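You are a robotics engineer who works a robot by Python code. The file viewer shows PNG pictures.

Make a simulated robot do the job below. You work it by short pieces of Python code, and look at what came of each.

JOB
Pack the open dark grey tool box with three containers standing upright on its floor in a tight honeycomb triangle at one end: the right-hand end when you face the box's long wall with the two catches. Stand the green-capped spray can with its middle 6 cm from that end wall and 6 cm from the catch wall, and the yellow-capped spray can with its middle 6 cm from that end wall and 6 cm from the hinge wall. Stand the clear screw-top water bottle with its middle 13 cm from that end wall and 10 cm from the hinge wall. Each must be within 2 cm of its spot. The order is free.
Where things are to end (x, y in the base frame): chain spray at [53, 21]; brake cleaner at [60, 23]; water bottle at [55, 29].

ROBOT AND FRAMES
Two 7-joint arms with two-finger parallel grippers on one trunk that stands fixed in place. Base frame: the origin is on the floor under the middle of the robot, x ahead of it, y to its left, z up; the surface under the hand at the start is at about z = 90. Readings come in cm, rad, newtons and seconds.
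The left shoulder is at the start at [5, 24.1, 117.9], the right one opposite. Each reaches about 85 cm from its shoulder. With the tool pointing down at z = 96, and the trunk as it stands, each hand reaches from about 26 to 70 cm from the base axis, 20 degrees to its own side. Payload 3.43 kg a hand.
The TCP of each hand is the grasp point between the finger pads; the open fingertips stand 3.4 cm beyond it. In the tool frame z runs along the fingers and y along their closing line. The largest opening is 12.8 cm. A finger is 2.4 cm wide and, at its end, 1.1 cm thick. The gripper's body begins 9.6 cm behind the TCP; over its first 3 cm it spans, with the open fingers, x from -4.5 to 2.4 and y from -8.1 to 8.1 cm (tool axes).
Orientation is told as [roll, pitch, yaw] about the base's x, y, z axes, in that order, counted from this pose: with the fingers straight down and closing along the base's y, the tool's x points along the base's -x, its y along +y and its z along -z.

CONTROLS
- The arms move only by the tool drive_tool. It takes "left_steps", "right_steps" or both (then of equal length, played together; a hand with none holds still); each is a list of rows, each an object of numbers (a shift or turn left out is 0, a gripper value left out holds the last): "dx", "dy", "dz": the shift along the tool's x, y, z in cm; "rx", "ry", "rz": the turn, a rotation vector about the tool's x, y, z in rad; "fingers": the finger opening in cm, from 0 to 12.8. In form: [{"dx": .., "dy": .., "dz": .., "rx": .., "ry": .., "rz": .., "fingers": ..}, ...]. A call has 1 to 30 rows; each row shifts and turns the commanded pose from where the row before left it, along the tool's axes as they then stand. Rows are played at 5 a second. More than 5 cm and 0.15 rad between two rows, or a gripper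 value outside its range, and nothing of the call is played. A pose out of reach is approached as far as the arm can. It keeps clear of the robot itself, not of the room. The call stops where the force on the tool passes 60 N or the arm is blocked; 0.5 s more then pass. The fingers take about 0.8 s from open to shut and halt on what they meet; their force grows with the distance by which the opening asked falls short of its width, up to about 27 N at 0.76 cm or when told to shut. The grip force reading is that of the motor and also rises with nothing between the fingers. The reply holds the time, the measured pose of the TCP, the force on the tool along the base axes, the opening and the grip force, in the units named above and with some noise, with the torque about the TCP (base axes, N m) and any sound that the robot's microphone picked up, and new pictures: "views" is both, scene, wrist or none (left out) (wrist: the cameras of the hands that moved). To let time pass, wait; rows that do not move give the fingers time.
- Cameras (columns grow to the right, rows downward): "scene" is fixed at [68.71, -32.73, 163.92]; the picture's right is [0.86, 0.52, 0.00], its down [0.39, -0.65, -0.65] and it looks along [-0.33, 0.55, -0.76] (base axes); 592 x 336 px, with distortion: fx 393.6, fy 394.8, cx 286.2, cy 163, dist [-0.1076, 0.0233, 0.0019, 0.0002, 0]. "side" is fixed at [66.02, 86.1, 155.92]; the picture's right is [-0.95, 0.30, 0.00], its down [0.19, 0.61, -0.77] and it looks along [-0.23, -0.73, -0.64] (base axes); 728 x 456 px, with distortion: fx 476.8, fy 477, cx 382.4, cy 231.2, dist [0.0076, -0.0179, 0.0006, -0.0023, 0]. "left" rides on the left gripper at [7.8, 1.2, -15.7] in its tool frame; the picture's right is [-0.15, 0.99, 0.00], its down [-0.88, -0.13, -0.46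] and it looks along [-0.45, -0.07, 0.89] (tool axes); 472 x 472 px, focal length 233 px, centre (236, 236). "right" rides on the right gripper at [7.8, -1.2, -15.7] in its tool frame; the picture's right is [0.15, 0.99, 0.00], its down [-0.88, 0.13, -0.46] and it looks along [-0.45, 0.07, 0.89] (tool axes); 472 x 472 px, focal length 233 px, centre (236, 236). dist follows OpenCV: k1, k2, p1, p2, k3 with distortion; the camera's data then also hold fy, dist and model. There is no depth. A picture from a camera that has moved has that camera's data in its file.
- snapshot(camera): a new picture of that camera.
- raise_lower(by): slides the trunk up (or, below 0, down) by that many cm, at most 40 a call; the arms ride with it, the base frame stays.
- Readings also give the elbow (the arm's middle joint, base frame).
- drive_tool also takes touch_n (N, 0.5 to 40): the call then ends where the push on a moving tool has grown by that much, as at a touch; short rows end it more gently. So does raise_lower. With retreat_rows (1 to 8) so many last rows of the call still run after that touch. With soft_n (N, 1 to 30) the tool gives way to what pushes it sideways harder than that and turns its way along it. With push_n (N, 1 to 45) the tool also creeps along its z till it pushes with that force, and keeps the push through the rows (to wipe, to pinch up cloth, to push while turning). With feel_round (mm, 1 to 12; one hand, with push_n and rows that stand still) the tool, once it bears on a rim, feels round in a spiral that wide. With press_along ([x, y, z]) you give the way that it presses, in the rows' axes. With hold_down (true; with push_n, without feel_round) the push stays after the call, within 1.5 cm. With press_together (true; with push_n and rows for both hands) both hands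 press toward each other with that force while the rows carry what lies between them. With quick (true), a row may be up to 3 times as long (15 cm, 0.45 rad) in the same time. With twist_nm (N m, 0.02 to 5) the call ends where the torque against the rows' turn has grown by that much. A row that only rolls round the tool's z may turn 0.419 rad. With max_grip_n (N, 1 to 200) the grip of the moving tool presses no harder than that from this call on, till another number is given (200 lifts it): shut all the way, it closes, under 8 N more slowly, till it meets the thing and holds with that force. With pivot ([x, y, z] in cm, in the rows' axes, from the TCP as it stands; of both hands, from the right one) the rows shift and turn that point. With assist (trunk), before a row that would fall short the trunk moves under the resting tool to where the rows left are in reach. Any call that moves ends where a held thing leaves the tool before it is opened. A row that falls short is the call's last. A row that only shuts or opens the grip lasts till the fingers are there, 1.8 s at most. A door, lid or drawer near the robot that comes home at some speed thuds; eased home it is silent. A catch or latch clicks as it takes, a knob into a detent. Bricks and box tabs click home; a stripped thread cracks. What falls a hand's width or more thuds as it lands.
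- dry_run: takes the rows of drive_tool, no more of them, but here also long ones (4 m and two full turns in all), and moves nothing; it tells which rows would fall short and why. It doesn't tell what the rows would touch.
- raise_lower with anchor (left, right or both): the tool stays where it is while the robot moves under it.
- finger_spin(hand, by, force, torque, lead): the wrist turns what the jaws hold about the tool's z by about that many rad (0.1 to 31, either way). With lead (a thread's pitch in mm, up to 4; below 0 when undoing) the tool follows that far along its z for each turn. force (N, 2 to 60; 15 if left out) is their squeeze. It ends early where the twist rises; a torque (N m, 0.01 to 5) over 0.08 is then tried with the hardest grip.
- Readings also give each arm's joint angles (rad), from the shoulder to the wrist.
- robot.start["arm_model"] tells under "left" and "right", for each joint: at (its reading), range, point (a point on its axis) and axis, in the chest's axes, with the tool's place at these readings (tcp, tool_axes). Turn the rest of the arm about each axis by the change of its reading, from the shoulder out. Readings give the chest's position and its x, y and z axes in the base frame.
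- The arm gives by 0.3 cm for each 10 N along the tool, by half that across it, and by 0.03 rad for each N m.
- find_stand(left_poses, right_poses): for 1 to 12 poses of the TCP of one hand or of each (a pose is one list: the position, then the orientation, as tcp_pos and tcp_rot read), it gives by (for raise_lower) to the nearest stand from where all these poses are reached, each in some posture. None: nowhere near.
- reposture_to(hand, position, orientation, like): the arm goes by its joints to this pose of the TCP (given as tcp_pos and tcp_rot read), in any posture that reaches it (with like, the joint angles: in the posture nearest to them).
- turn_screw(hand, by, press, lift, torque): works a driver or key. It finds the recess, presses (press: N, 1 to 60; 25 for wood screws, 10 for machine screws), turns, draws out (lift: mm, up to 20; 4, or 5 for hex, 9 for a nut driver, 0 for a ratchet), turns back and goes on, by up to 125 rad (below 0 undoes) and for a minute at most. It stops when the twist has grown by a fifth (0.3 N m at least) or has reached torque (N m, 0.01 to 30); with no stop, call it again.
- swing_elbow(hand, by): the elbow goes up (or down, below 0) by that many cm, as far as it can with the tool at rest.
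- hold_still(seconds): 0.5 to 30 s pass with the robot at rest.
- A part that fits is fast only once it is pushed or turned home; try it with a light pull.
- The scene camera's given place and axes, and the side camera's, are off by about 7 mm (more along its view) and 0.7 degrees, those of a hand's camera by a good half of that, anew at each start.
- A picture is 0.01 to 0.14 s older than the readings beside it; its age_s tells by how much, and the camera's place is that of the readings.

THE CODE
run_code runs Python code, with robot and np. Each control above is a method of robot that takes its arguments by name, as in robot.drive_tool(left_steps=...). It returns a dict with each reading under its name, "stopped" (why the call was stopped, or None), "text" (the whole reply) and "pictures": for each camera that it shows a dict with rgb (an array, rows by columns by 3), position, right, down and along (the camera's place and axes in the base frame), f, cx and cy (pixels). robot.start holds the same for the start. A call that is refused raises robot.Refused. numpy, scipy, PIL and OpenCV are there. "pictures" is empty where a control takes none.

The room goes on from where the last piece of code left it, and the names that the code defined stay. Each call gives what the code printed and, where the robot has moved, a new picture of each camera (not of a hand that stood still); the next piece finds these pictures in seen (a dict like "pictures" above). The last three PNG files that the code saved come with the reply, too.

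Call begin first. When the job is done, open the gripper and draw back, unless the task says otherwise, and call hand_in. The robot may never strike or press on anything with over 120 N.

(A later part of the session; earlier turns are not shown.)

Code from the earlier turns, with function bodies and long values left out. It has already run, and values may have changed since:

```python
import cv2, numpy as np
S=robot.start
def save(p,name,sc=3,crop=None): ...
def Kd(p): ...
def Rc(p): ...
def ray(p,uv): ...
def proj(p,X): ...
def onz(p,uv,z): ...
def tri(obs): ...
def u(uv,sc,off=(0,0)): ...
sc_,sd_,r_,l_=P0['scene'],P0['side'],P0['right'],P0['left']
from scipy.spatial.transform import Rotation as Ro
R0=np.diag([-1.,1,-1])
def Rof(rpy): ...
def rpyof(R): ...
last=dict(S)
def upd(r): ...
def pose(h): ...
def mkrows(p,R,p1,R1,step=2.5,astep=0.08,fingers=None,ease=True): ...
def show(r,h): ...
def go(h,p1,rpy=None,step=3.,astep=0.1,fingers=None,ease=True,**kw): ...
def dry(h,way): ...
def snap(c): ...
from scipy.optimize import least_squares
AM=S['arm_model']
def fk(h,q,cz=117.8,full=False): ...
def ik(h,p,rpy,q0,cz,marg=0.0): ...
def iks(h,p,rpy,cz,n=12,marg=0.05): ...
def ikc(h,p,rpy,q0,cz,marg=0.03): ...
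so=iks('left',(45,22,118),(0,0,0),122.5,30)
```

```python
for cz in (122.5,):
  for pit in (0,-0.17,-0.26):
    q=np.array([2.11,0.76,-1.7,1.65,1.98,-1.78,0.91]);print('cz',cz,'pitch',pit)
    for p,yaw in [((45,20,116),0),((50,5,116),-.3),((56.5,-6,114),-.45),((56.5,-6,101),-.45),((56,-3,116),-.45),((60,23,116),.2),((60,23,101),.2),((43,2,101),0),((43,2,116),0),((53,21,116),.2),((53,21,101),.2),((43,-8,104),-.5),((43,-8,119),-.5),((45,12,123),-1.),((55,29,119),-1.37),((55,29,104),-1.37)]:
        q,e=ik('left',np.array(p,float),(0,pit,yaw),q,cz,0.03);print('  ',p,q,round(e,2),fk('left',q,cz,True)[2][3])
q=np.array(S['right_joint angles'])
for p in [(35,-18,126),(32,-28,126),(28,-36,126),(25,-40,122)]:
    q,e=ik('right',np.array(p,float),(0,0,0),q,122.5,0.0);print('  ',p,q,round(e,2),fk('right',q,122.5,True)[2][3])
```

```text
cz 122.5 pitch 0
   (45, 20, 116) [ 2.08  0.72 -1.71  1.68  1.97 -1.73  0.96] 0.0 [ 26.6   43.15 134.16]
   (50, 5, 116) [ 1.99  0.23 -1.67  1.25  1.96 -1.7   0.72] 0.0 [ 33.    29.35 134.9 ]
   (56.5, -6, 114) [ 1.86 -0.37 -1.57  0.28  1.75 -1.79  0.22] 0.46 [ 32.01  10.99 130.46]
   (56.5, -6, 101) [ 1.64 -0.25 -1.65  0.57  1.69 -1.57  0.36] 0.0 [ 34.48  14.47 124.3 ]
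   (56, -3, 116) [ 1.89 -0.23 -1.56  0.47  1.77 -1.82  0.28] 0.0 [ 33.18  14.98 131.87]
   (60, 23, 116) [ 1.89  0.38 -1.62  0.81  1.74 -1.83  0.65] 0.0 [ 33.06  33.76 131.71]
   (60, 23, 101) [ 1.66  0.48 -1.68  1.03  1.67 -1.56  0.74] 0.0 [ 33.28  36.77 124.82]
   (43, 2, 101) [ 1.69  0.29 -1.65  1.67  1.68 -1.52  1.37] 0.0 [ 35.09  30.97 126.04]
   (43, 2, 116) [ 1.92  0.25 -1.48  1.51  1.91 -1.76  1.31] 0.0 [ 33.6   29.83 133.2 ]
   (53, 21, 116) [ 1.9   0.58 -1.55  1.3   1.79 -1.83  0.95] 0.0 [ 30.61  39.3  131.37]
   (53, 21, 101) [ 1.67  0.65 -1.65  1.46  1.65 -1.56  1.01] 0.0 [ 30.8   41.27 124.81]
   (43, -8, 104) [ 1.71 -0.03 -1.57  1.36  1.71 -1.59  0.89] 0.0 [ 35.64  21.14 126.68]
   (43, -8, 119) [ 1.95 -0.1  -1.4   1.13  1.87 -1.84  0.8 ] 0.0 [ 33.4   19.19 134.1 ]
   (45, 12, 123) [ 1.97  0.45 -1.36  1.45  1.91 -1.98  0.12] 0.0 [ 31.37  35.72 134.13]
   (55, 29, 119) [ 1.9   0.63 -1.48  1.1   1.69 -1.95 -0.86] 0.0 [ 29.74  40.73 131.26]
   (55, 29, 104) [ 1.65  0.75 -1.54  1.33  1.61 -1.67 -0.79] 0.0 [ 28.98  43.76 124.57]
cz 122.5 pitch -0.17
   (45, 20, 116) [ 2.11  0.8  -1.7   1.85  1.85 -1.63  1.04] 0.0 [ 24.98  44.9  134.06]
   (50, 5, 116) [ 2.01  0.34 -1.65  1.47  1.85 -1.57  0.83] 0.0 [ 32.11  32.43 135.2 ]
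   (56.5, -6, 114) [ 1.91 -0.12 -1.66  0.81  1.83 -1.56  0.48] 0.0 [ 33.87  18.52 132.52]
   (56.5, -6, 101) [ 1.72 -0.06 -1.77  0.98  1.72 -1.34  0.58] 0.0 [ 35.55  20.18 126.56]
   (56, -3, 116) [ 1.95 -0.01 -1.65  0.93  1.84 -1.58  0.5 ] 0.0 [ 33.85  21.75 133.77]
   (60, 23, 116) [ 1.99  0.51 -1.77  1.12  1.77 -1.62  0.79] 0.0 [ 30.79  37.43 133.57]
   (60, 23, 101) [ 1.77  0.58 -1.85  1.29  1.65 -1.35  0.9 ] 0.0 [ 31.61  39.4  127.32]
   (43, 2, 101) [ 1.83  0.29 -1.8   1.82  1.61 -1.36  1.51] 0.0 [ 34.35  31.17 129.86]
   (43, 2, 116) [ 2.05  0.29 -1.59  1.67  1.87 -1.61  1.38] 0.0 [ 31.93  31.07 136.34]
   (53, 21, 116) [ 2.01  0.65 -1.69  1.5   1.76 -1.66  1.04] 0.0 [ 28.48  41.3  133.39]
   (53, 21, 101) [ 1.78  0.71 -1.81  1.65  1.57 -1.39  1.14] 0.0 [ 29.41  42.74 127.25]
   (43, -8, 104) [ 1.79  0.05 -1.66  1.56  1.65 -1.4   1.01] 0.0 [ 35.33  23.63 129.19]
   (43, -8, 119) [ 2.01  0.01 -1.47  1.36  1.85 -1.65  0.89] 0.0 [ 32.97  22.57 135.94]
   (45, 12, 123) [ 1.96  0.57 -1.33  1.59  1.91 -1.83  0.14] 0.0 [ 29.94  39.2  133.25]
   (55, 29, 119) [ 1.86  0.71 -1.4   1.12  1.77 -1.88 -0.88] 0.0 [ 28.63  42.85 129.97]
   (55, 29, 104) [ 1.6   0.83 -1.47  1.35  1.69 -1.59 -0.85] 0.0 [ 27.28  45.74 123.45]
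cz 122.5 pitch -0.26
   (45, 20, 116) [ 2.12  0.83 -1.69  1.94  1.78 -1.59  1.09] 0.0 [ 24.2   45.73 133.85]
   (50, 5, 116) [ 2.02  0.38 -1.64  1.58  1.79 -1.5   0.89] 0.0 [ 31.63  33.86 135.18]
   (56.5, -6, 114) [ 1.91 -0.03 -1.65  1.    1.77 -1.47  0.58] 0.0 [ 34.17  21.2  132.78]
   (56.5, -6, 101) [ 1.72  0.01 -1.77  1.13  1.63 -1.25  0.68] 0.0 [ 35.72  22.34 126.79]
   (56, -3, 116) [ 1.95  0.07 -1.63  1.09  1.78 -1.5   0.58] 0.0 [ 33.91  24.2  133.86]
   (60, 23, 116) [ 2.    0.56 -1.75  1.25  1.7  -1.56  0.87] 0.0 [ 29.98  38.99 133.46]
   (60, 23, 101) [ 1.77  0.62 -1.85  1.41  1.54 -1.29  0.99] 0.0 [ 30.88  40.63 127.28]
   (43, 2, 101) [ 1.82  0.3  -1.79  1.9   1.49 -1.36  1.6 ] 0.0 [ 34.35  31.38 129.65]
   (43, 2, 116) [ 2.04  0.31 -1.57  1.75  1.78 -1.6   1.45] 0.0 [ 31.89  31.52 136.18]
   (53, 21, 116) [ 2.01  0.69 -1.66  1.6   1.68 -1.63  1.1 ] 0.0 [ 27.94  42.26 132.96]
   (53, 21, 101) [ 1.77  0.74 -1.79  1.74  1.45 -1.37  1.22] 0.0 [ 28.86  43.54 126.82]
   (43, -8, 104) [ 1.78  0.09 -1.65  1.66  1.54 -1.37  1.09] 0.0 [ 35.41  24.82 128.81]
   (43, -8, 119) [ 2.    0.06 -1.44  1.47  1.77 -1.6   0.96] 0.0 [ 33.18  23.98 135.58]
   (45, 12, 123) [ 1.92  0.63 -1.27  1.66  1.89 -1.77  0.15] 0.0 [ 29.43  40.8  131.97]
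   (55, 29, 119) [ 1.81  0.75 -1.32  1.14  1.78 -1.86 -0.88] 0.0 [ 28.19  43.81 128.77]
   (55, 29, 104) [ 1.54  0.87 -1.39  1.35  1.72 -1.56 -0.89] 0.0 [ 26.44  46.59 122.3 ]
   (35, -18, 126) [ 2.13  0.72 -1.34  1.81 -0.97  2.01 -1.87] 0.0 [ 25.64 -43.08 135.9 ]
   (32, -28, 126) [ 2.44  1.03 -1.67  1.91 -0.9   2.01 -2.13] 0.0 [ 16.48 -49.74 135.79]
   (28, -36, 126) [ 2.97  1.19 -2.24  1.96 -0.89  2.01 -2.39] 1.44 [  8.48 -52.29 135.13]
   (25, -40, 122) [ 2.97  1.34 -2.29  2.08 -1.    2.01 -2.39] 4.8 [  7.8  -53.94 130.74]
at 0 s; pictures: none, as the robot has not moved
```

```python
r=upd(robot.raise_lower(by=4.6)); show(r,'left'); show(r,'right')
V={'r0':r_,'l0':l_}
V['r1']=snap('right');V['l1']=snap('left')
dry('right',[((40,-4,124),(0,-0.2,0)),((33,-22,125),(0,-0.2,0)),((28,-33,125),(0,-0.3,0))])
q0=np.array(last['left_joint angles'])
q1,e=ik('left',np.array([40,28,121.]),(0,-0.1,0),np.array([2.11,0.8,-1.7,1.85,1.85,-1.63,1.04]),122.4,0.03);print(q1,e)
for t in np.linspace(0,1,11):
    P,R,pts=fk('left',q0+(q1-q0)*t,122.4,True);print(round(t,1),P,R[:,2],pts[3],pts[5])
```

```text
left t 1.2 stop None pos [40.71, 29.97, 119.98] rot [-0.001, 0.001, 0.003] F [0.5, 0.1, -0.8] T [-0.04, -0.01, 0.0] gap 12.82 gf 0.0 
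   q [-0.398, 2.335, 0.682, 1.763, 2.278, -1.567, 0.602] elb [15.05, 45.39, 142.53] chest 122.35
right t 1.2 stop None pos [35.74, -10.67, 125.88] rot [0.0, 0.002, 0.001] F [0.2, -0.4, -0.6] T [-0.03, 0.02, 0.02] gap 12.81 gf 0.0 
   q [2.039, 0.483, -1.241, 1.707, -1.035, 2.014, -1.723] elb [30.04, -36.93, 135.79] chest 122.35
every row is in reach
[ 2.23  1.01 -1.65  1.86  1.98 -1.86  0.9 ] 3.623005728865789e-05
0.0 [ 40.65  29.89 119.95] [-0. -0. -1.] [ 15.1   45.62 142.41] [ 40.7   29.89 143.55]
0.1 [ 38.65  36.81 121.79] [ 0.07 -0.04 -1.  ] [  9.35  48.62 140.99] [ 37.03  37.7  145.32]
0.2 [ 36.24  41.51 121.63] [ 0.12 -0.12 -0.99] [  5.01  51.13 137.73] [ 33.39  44.24 144.89]
0.3 [ 34.6   43.75 119.96] [ 0.16 -0.22 -0.96] [  2.65  53.07 133.4 ] [ 30.93  48.89 142.69]
0.4 [ 34.26  43.62 117.76] [ 0.17 -0.32 -0.93] [  2.48  54.39 128.9 ] [ 30.34  51.25 139.74]
0.5 [ 35.1   41.55 115.99] [ 0.15 -0.41 -0.9 ] [  4.34  55.05 125.14] [ 31.59  51.2  137.24]
0.6 [ 36.54  38.24 115.22] [ 0.11 -0.45 -0.89] [  7.7   55.06 122.91] [ 33.99  48.88 136.13]
0.7 [ 37.99  34.48 115.53] [ 0.06 -0.43 -0.9 ] [ 11.77  54.43 122.68] [ 36.52  44.73 136.74]
0.8 [ 39.06  31.09 116.71] [ 0.04 -0.35 -0.94] [ 15.65  53.21 124.56] [ 38.23  39.36 138.8 ]
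0.9 [ 39.7   28.78 118.53] [ 0.05 -0.2  -0.98] [ 18.47  51.47 128.32] [ 38.6   33.53 141.62]
1.0 [ 40.  28. 121.] [ 0.1  0.  -1. ] [ 19.53  49.28 133.38] [ 37.64  28.   144.48]
at 1 s; pictures: scene, right, left, side
```

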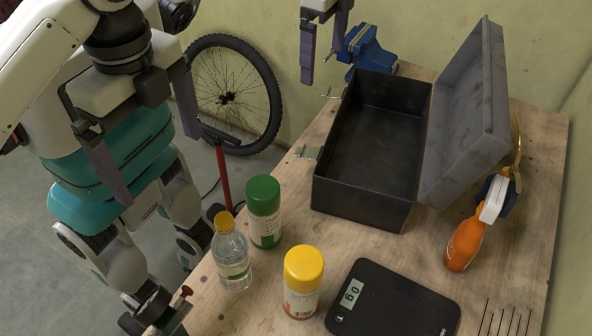

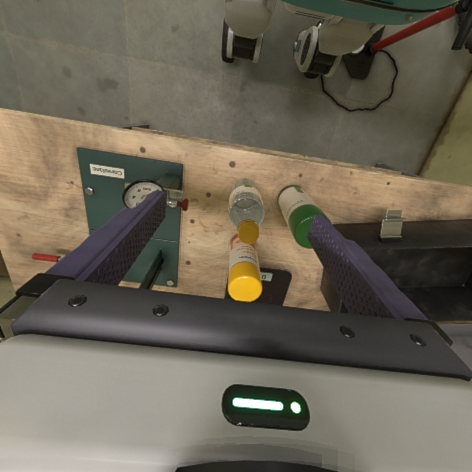

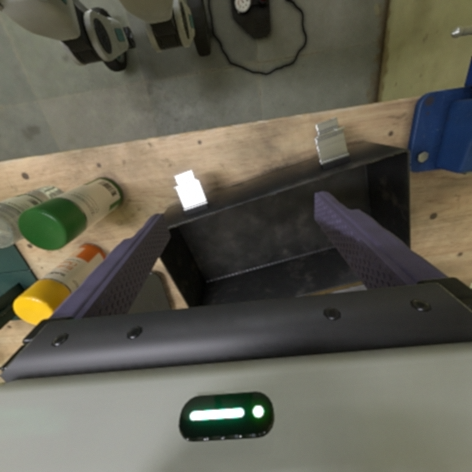

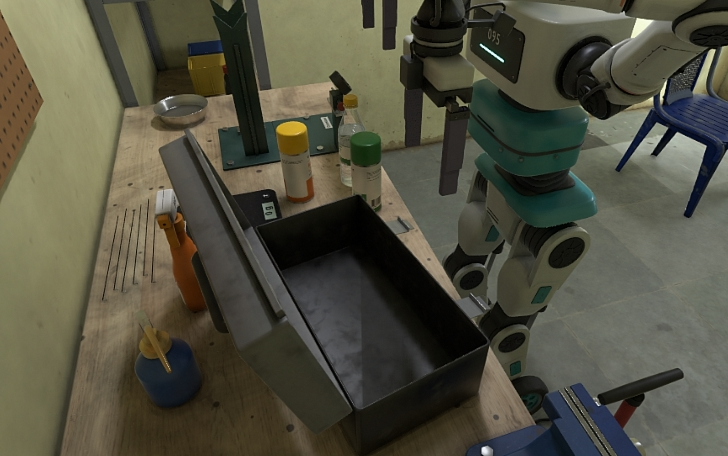

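```python
go('right',(43,0,124),(0,-0.2,0)); V['r2']=snap('right')
go('right',(34,-18,125),(0,-0.2,0)); V['r3']=snap('right')
go('right',(28,-33,125),(0,-0.3,0)); V['r4']=snap('right')
save(V['r2'],'a.png',3);save(V['r3'],'b.png',3)
```

```text
right t 2.9 stop None pos [43.03, -0.06, 124.03] rot [-0.001, -0.196, -0.003] F [-0.5, -0.5, 0.2] T [0.01, 0.06, -0.03] gap 12.81 gf 0.0 
   q [2.208, 0.194, -1.571, 1.466, -1.148, 1.696, -1.841] elb [29.7, -27.83, 140.85] chest 122.47
   >> right joints allow a turn about the tool's z of: [5.411, -1.222]
right t 5.5 stop None pos [34.06, -18.12, 125.04] rot [0.003, -0.203, -0.002] F [-0.1, 1.0, 0.3] T [0.02, 0.0, 0.01] gap 12.81 gf 0.0 
   q [2.306, 0.817, -1.478, 2.023, -1.018, 1.822, -1.845] elb [21.65, -45.47, 137.55] chest 122.48
   >> right joints allow a turn about the tool's z of: [5.061, -1.222]
right t 7.7 stop None pos [27.88, -33.03, 124.85] rot [0.002, -0.298, 0.007] F [0.4, 0.4, 0.4] T [0.0, 0.02, 0.0] gap 12.81 gf 0.1 
   q [2.539, 1.372, -1.534, 2.213, -1.007, 2.018, -2.173] elb [9.7, -54.3, 129.19] chest 122.49
   >> right joints allow a turn about the tool's z of: [5.236, -0.698]
at 8 s; pictures: scene, right, side, a.png, b.png
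```

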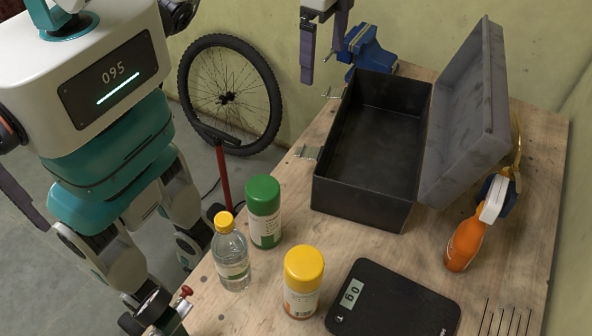

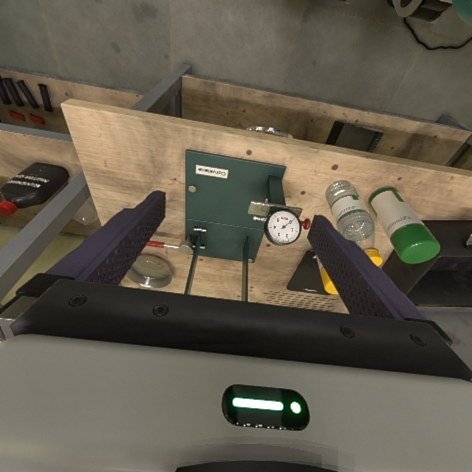

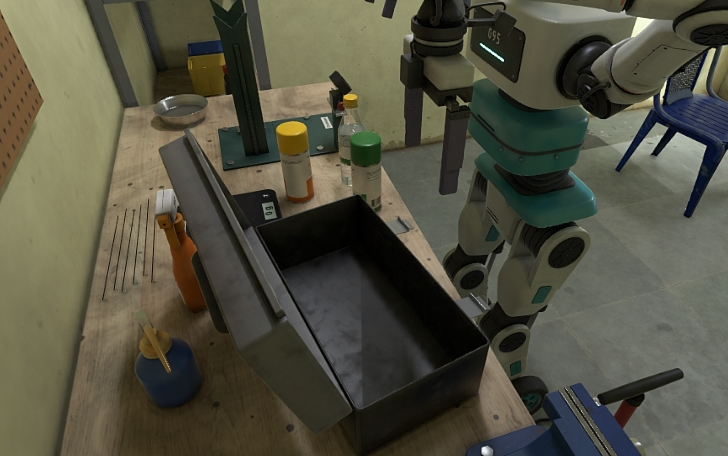

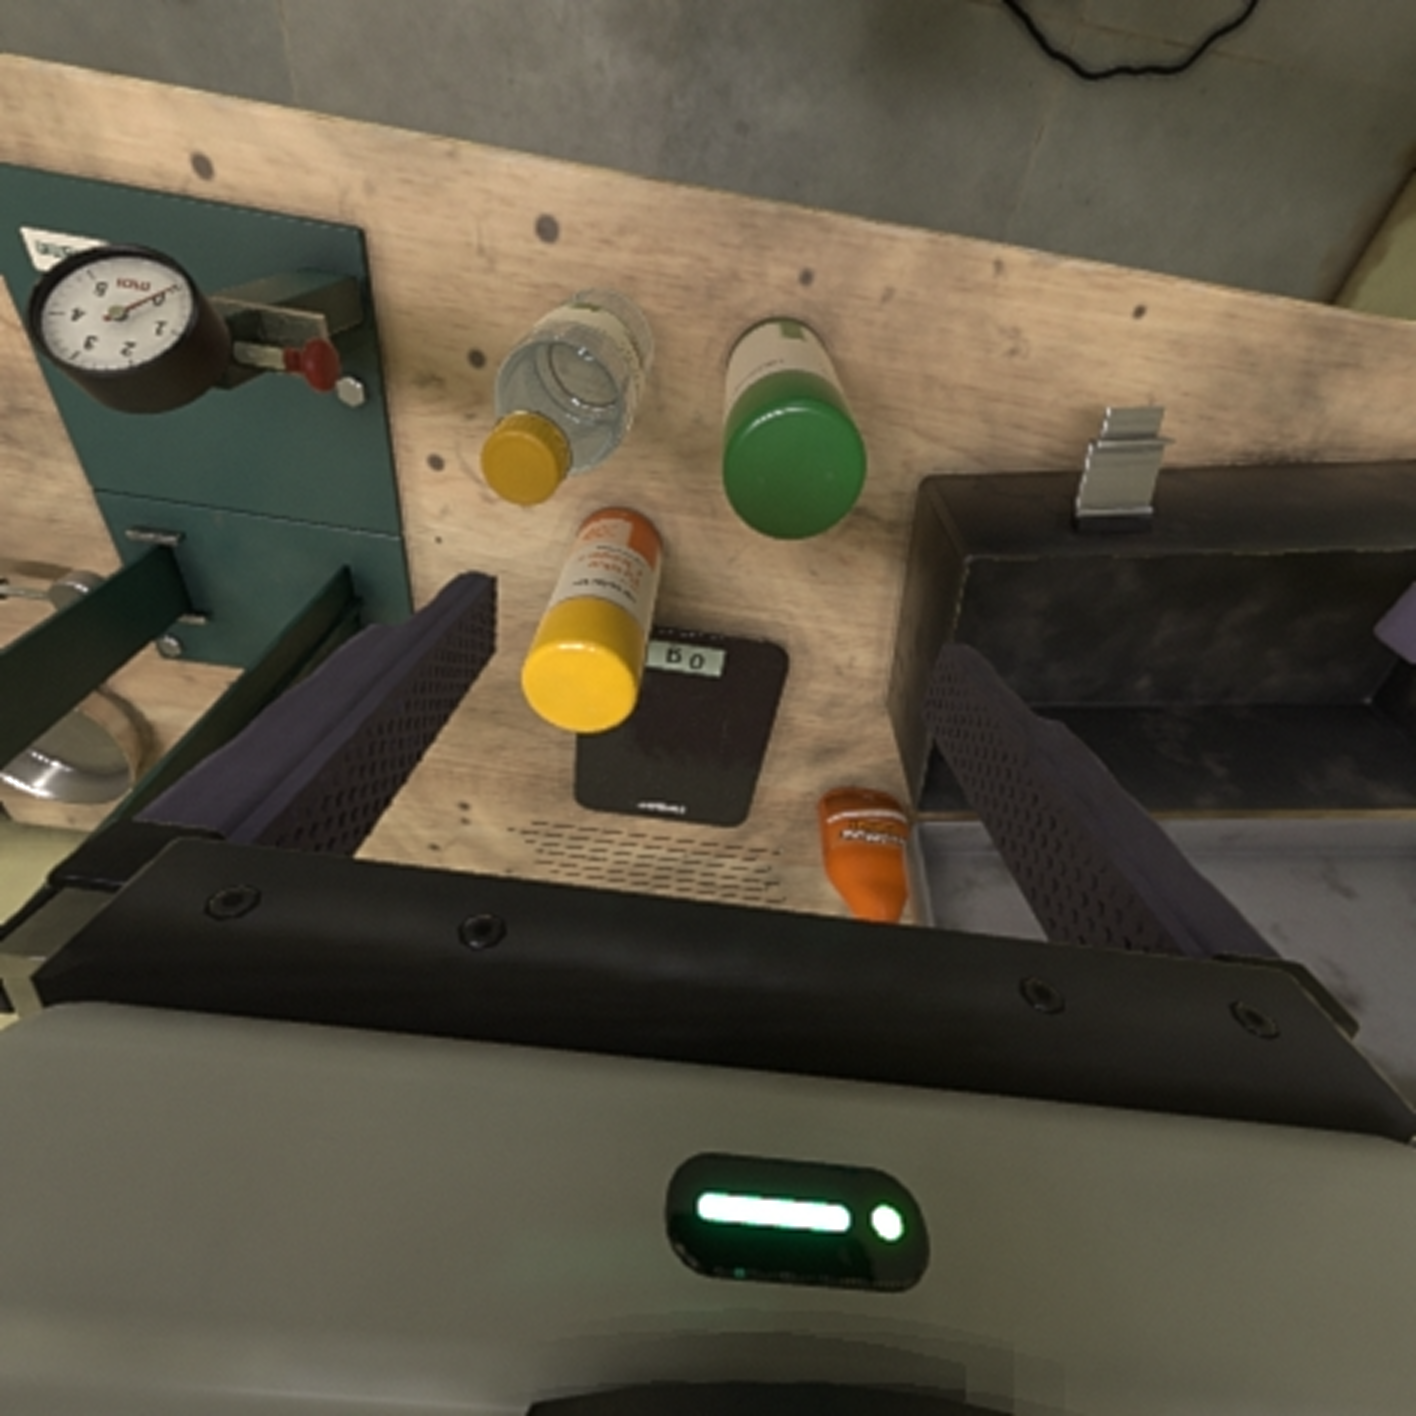

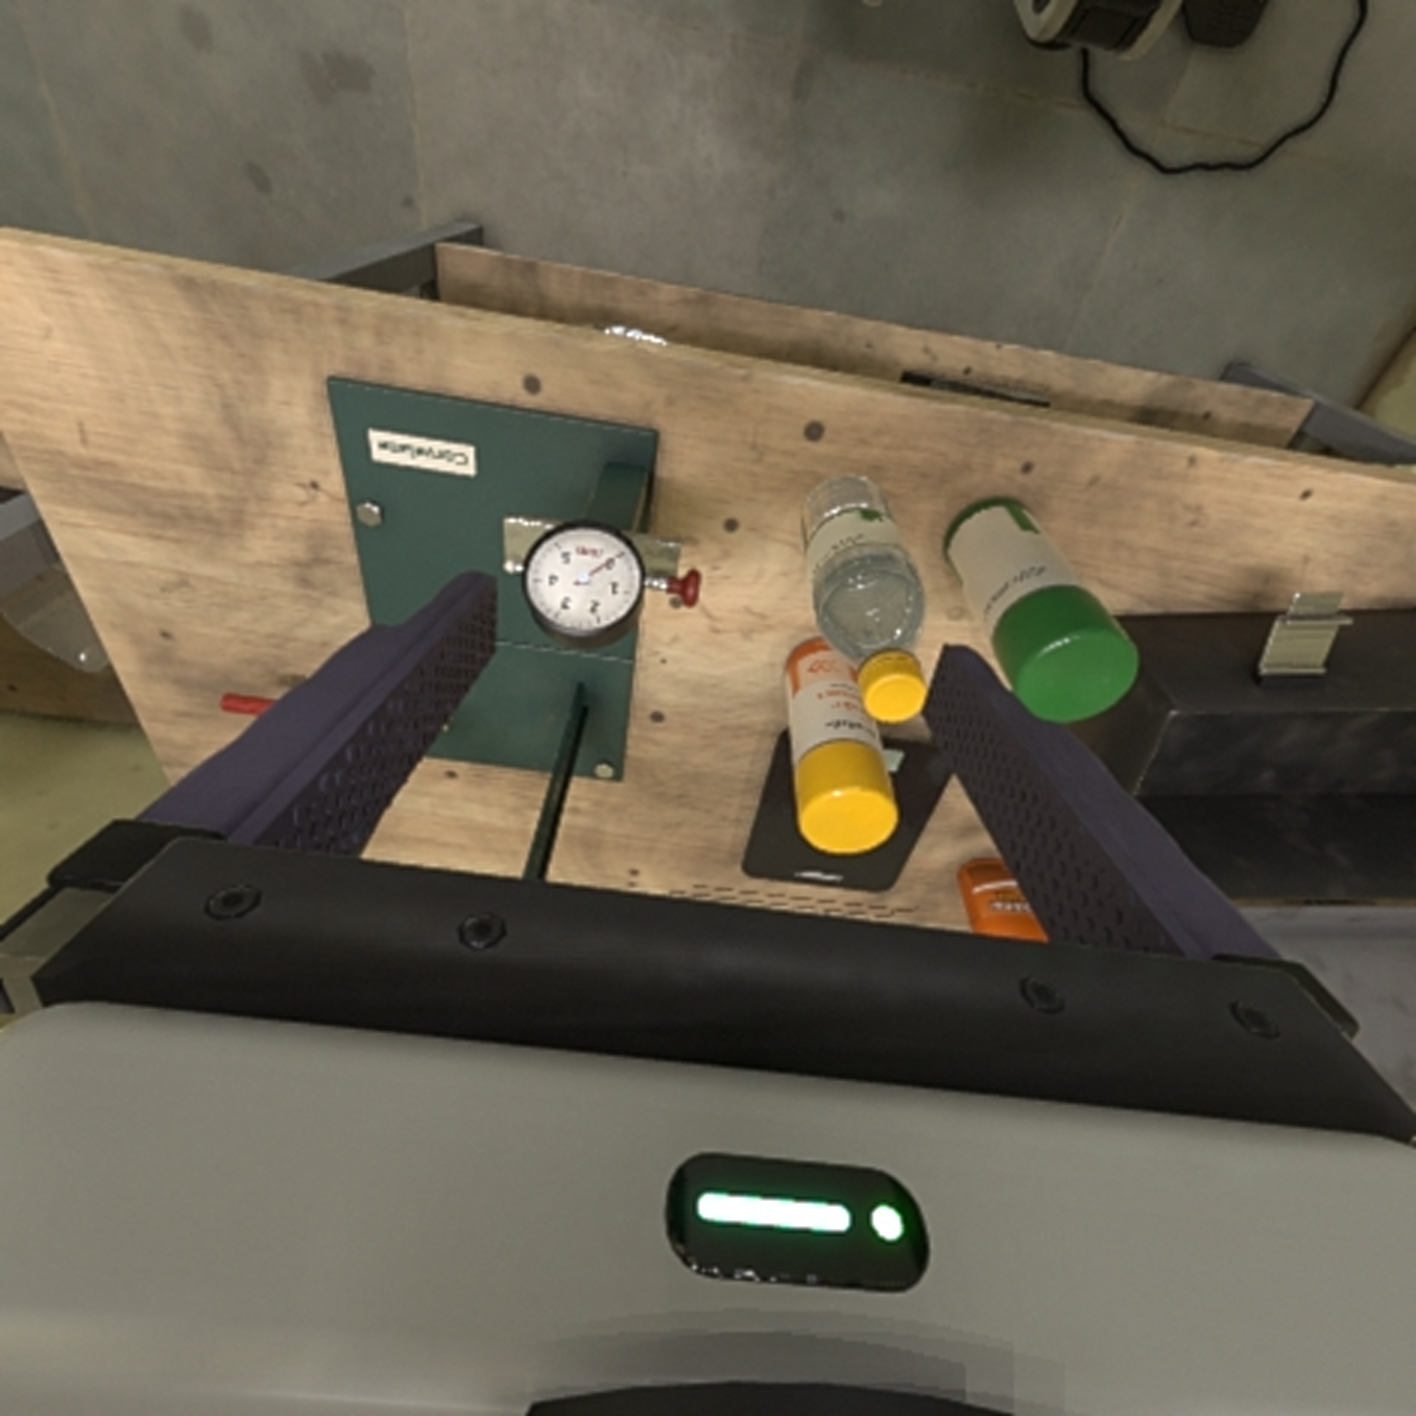

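```python
r=upd(robot.reposture_to(hand='left',position=[40,28,121],orientation=[0,-0.1,0],like=[float(x) for x in q1])); show(r,'left')
V['l2']=snap('left')
```

```text
left t 12.9 stop None pos [39.99, 27.94, 121.09] rot [-0.001, -0.104, -0.003] F [-0.1, 0.2, 0.0] T [0.01, -0.03, -0.04] gap 12.82 gf 0.1 
   q [2.159, 1.012, -1.562, 1.868, 1.955, -1.89, 0.915] elb [19.81, 49.21, 132.57] chest 122.44
at 13 s; pictures: scene, left, side
```

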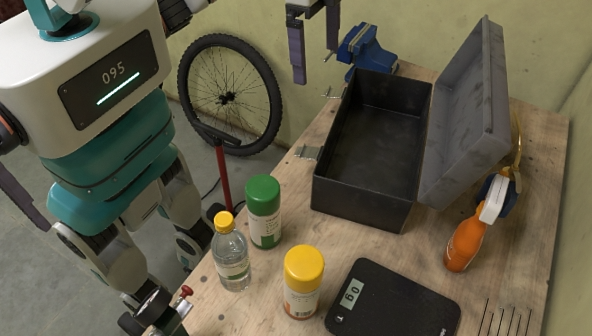

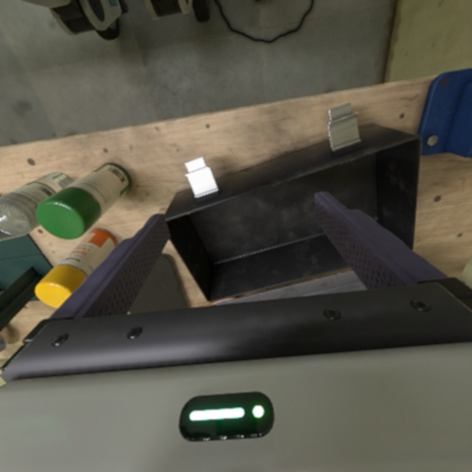

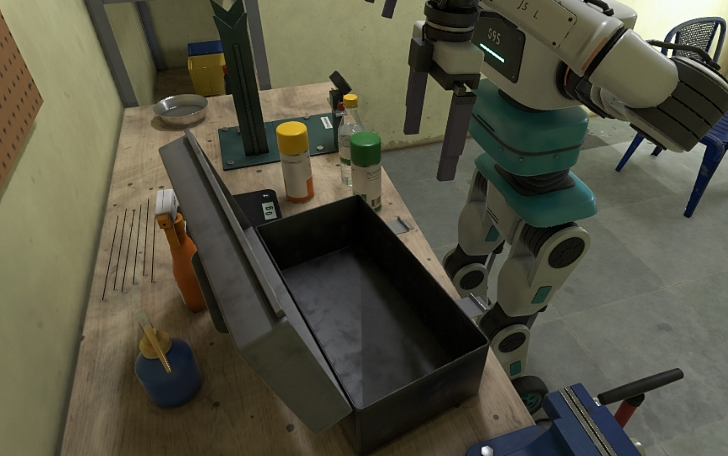

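```python
W=[((58,26,121),(0,-0.2,0.2)),((55,12,121),(0,-0.2,0)),((50,-2,121),(0,-0.17,-0.4))]
dry('left',W)
FX={}
for i,(p,o) in enumerate(W):
    r=go('left',p,o); V['l%d'%(i+3)]=snap('left'); FX[i]=(pose('left'),snap('scene'),snap('side'))
    save(V['l%d'%(i+3)],'l%d.png'%(i+3),3)
```

```text
every row is in reach
left t 15.3 stop None pos [58.02, 26.1, 120.82] rot [0.001, -0.191, 0.198] F [0.2, 0.7, -0.8] T [0.02, 0.02, 0.0] gap 12.82 gf 0.1 
   q [2.028, 0.59, -1.648, 1.161, 1.716, -1.745, 0.764] elb [29.38, 39.71, 134.39] chest 122.54
   >> left joints allow a turn about the tool's z of: [3.665, -2.269]
left t 17.3 stop None pos [55.1, 12.06, 120.95] rot [0.006, -0.202, 0.005] F [0.0, -0.2, 0.7] T [-0.01, -0.04, -0.02] gap 12.82 gf 0.0 
   q [2.046, 0.377, -1.618, 1.257, 1.791, -1.705, 0.892] elb [31.21, 33.61, 135.65] chest 122.39
   >> left joints allow a turn about the tool's z of: [3.84, -2.094]
left t 19.2 stop None pos [49.87, -1.86, 120.94] rot [-0.006, -0.171, -0.4] F [0.3, -1.1, 0.8] T [0.02, 0.01, 0.0] gap 12.82 gf 0.0 
   q [2.021, 0.105, -1.51, 1.197, 1.845, -1.693, 0.733] elb [32.89, 25.58, 135.82] chest 122.37
   >> left joints allow a turn about the tool's z of: [3.665, -2.618]
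at 19 s; pictures: scene, left, side, l3.png, l4.png, l5.png
```

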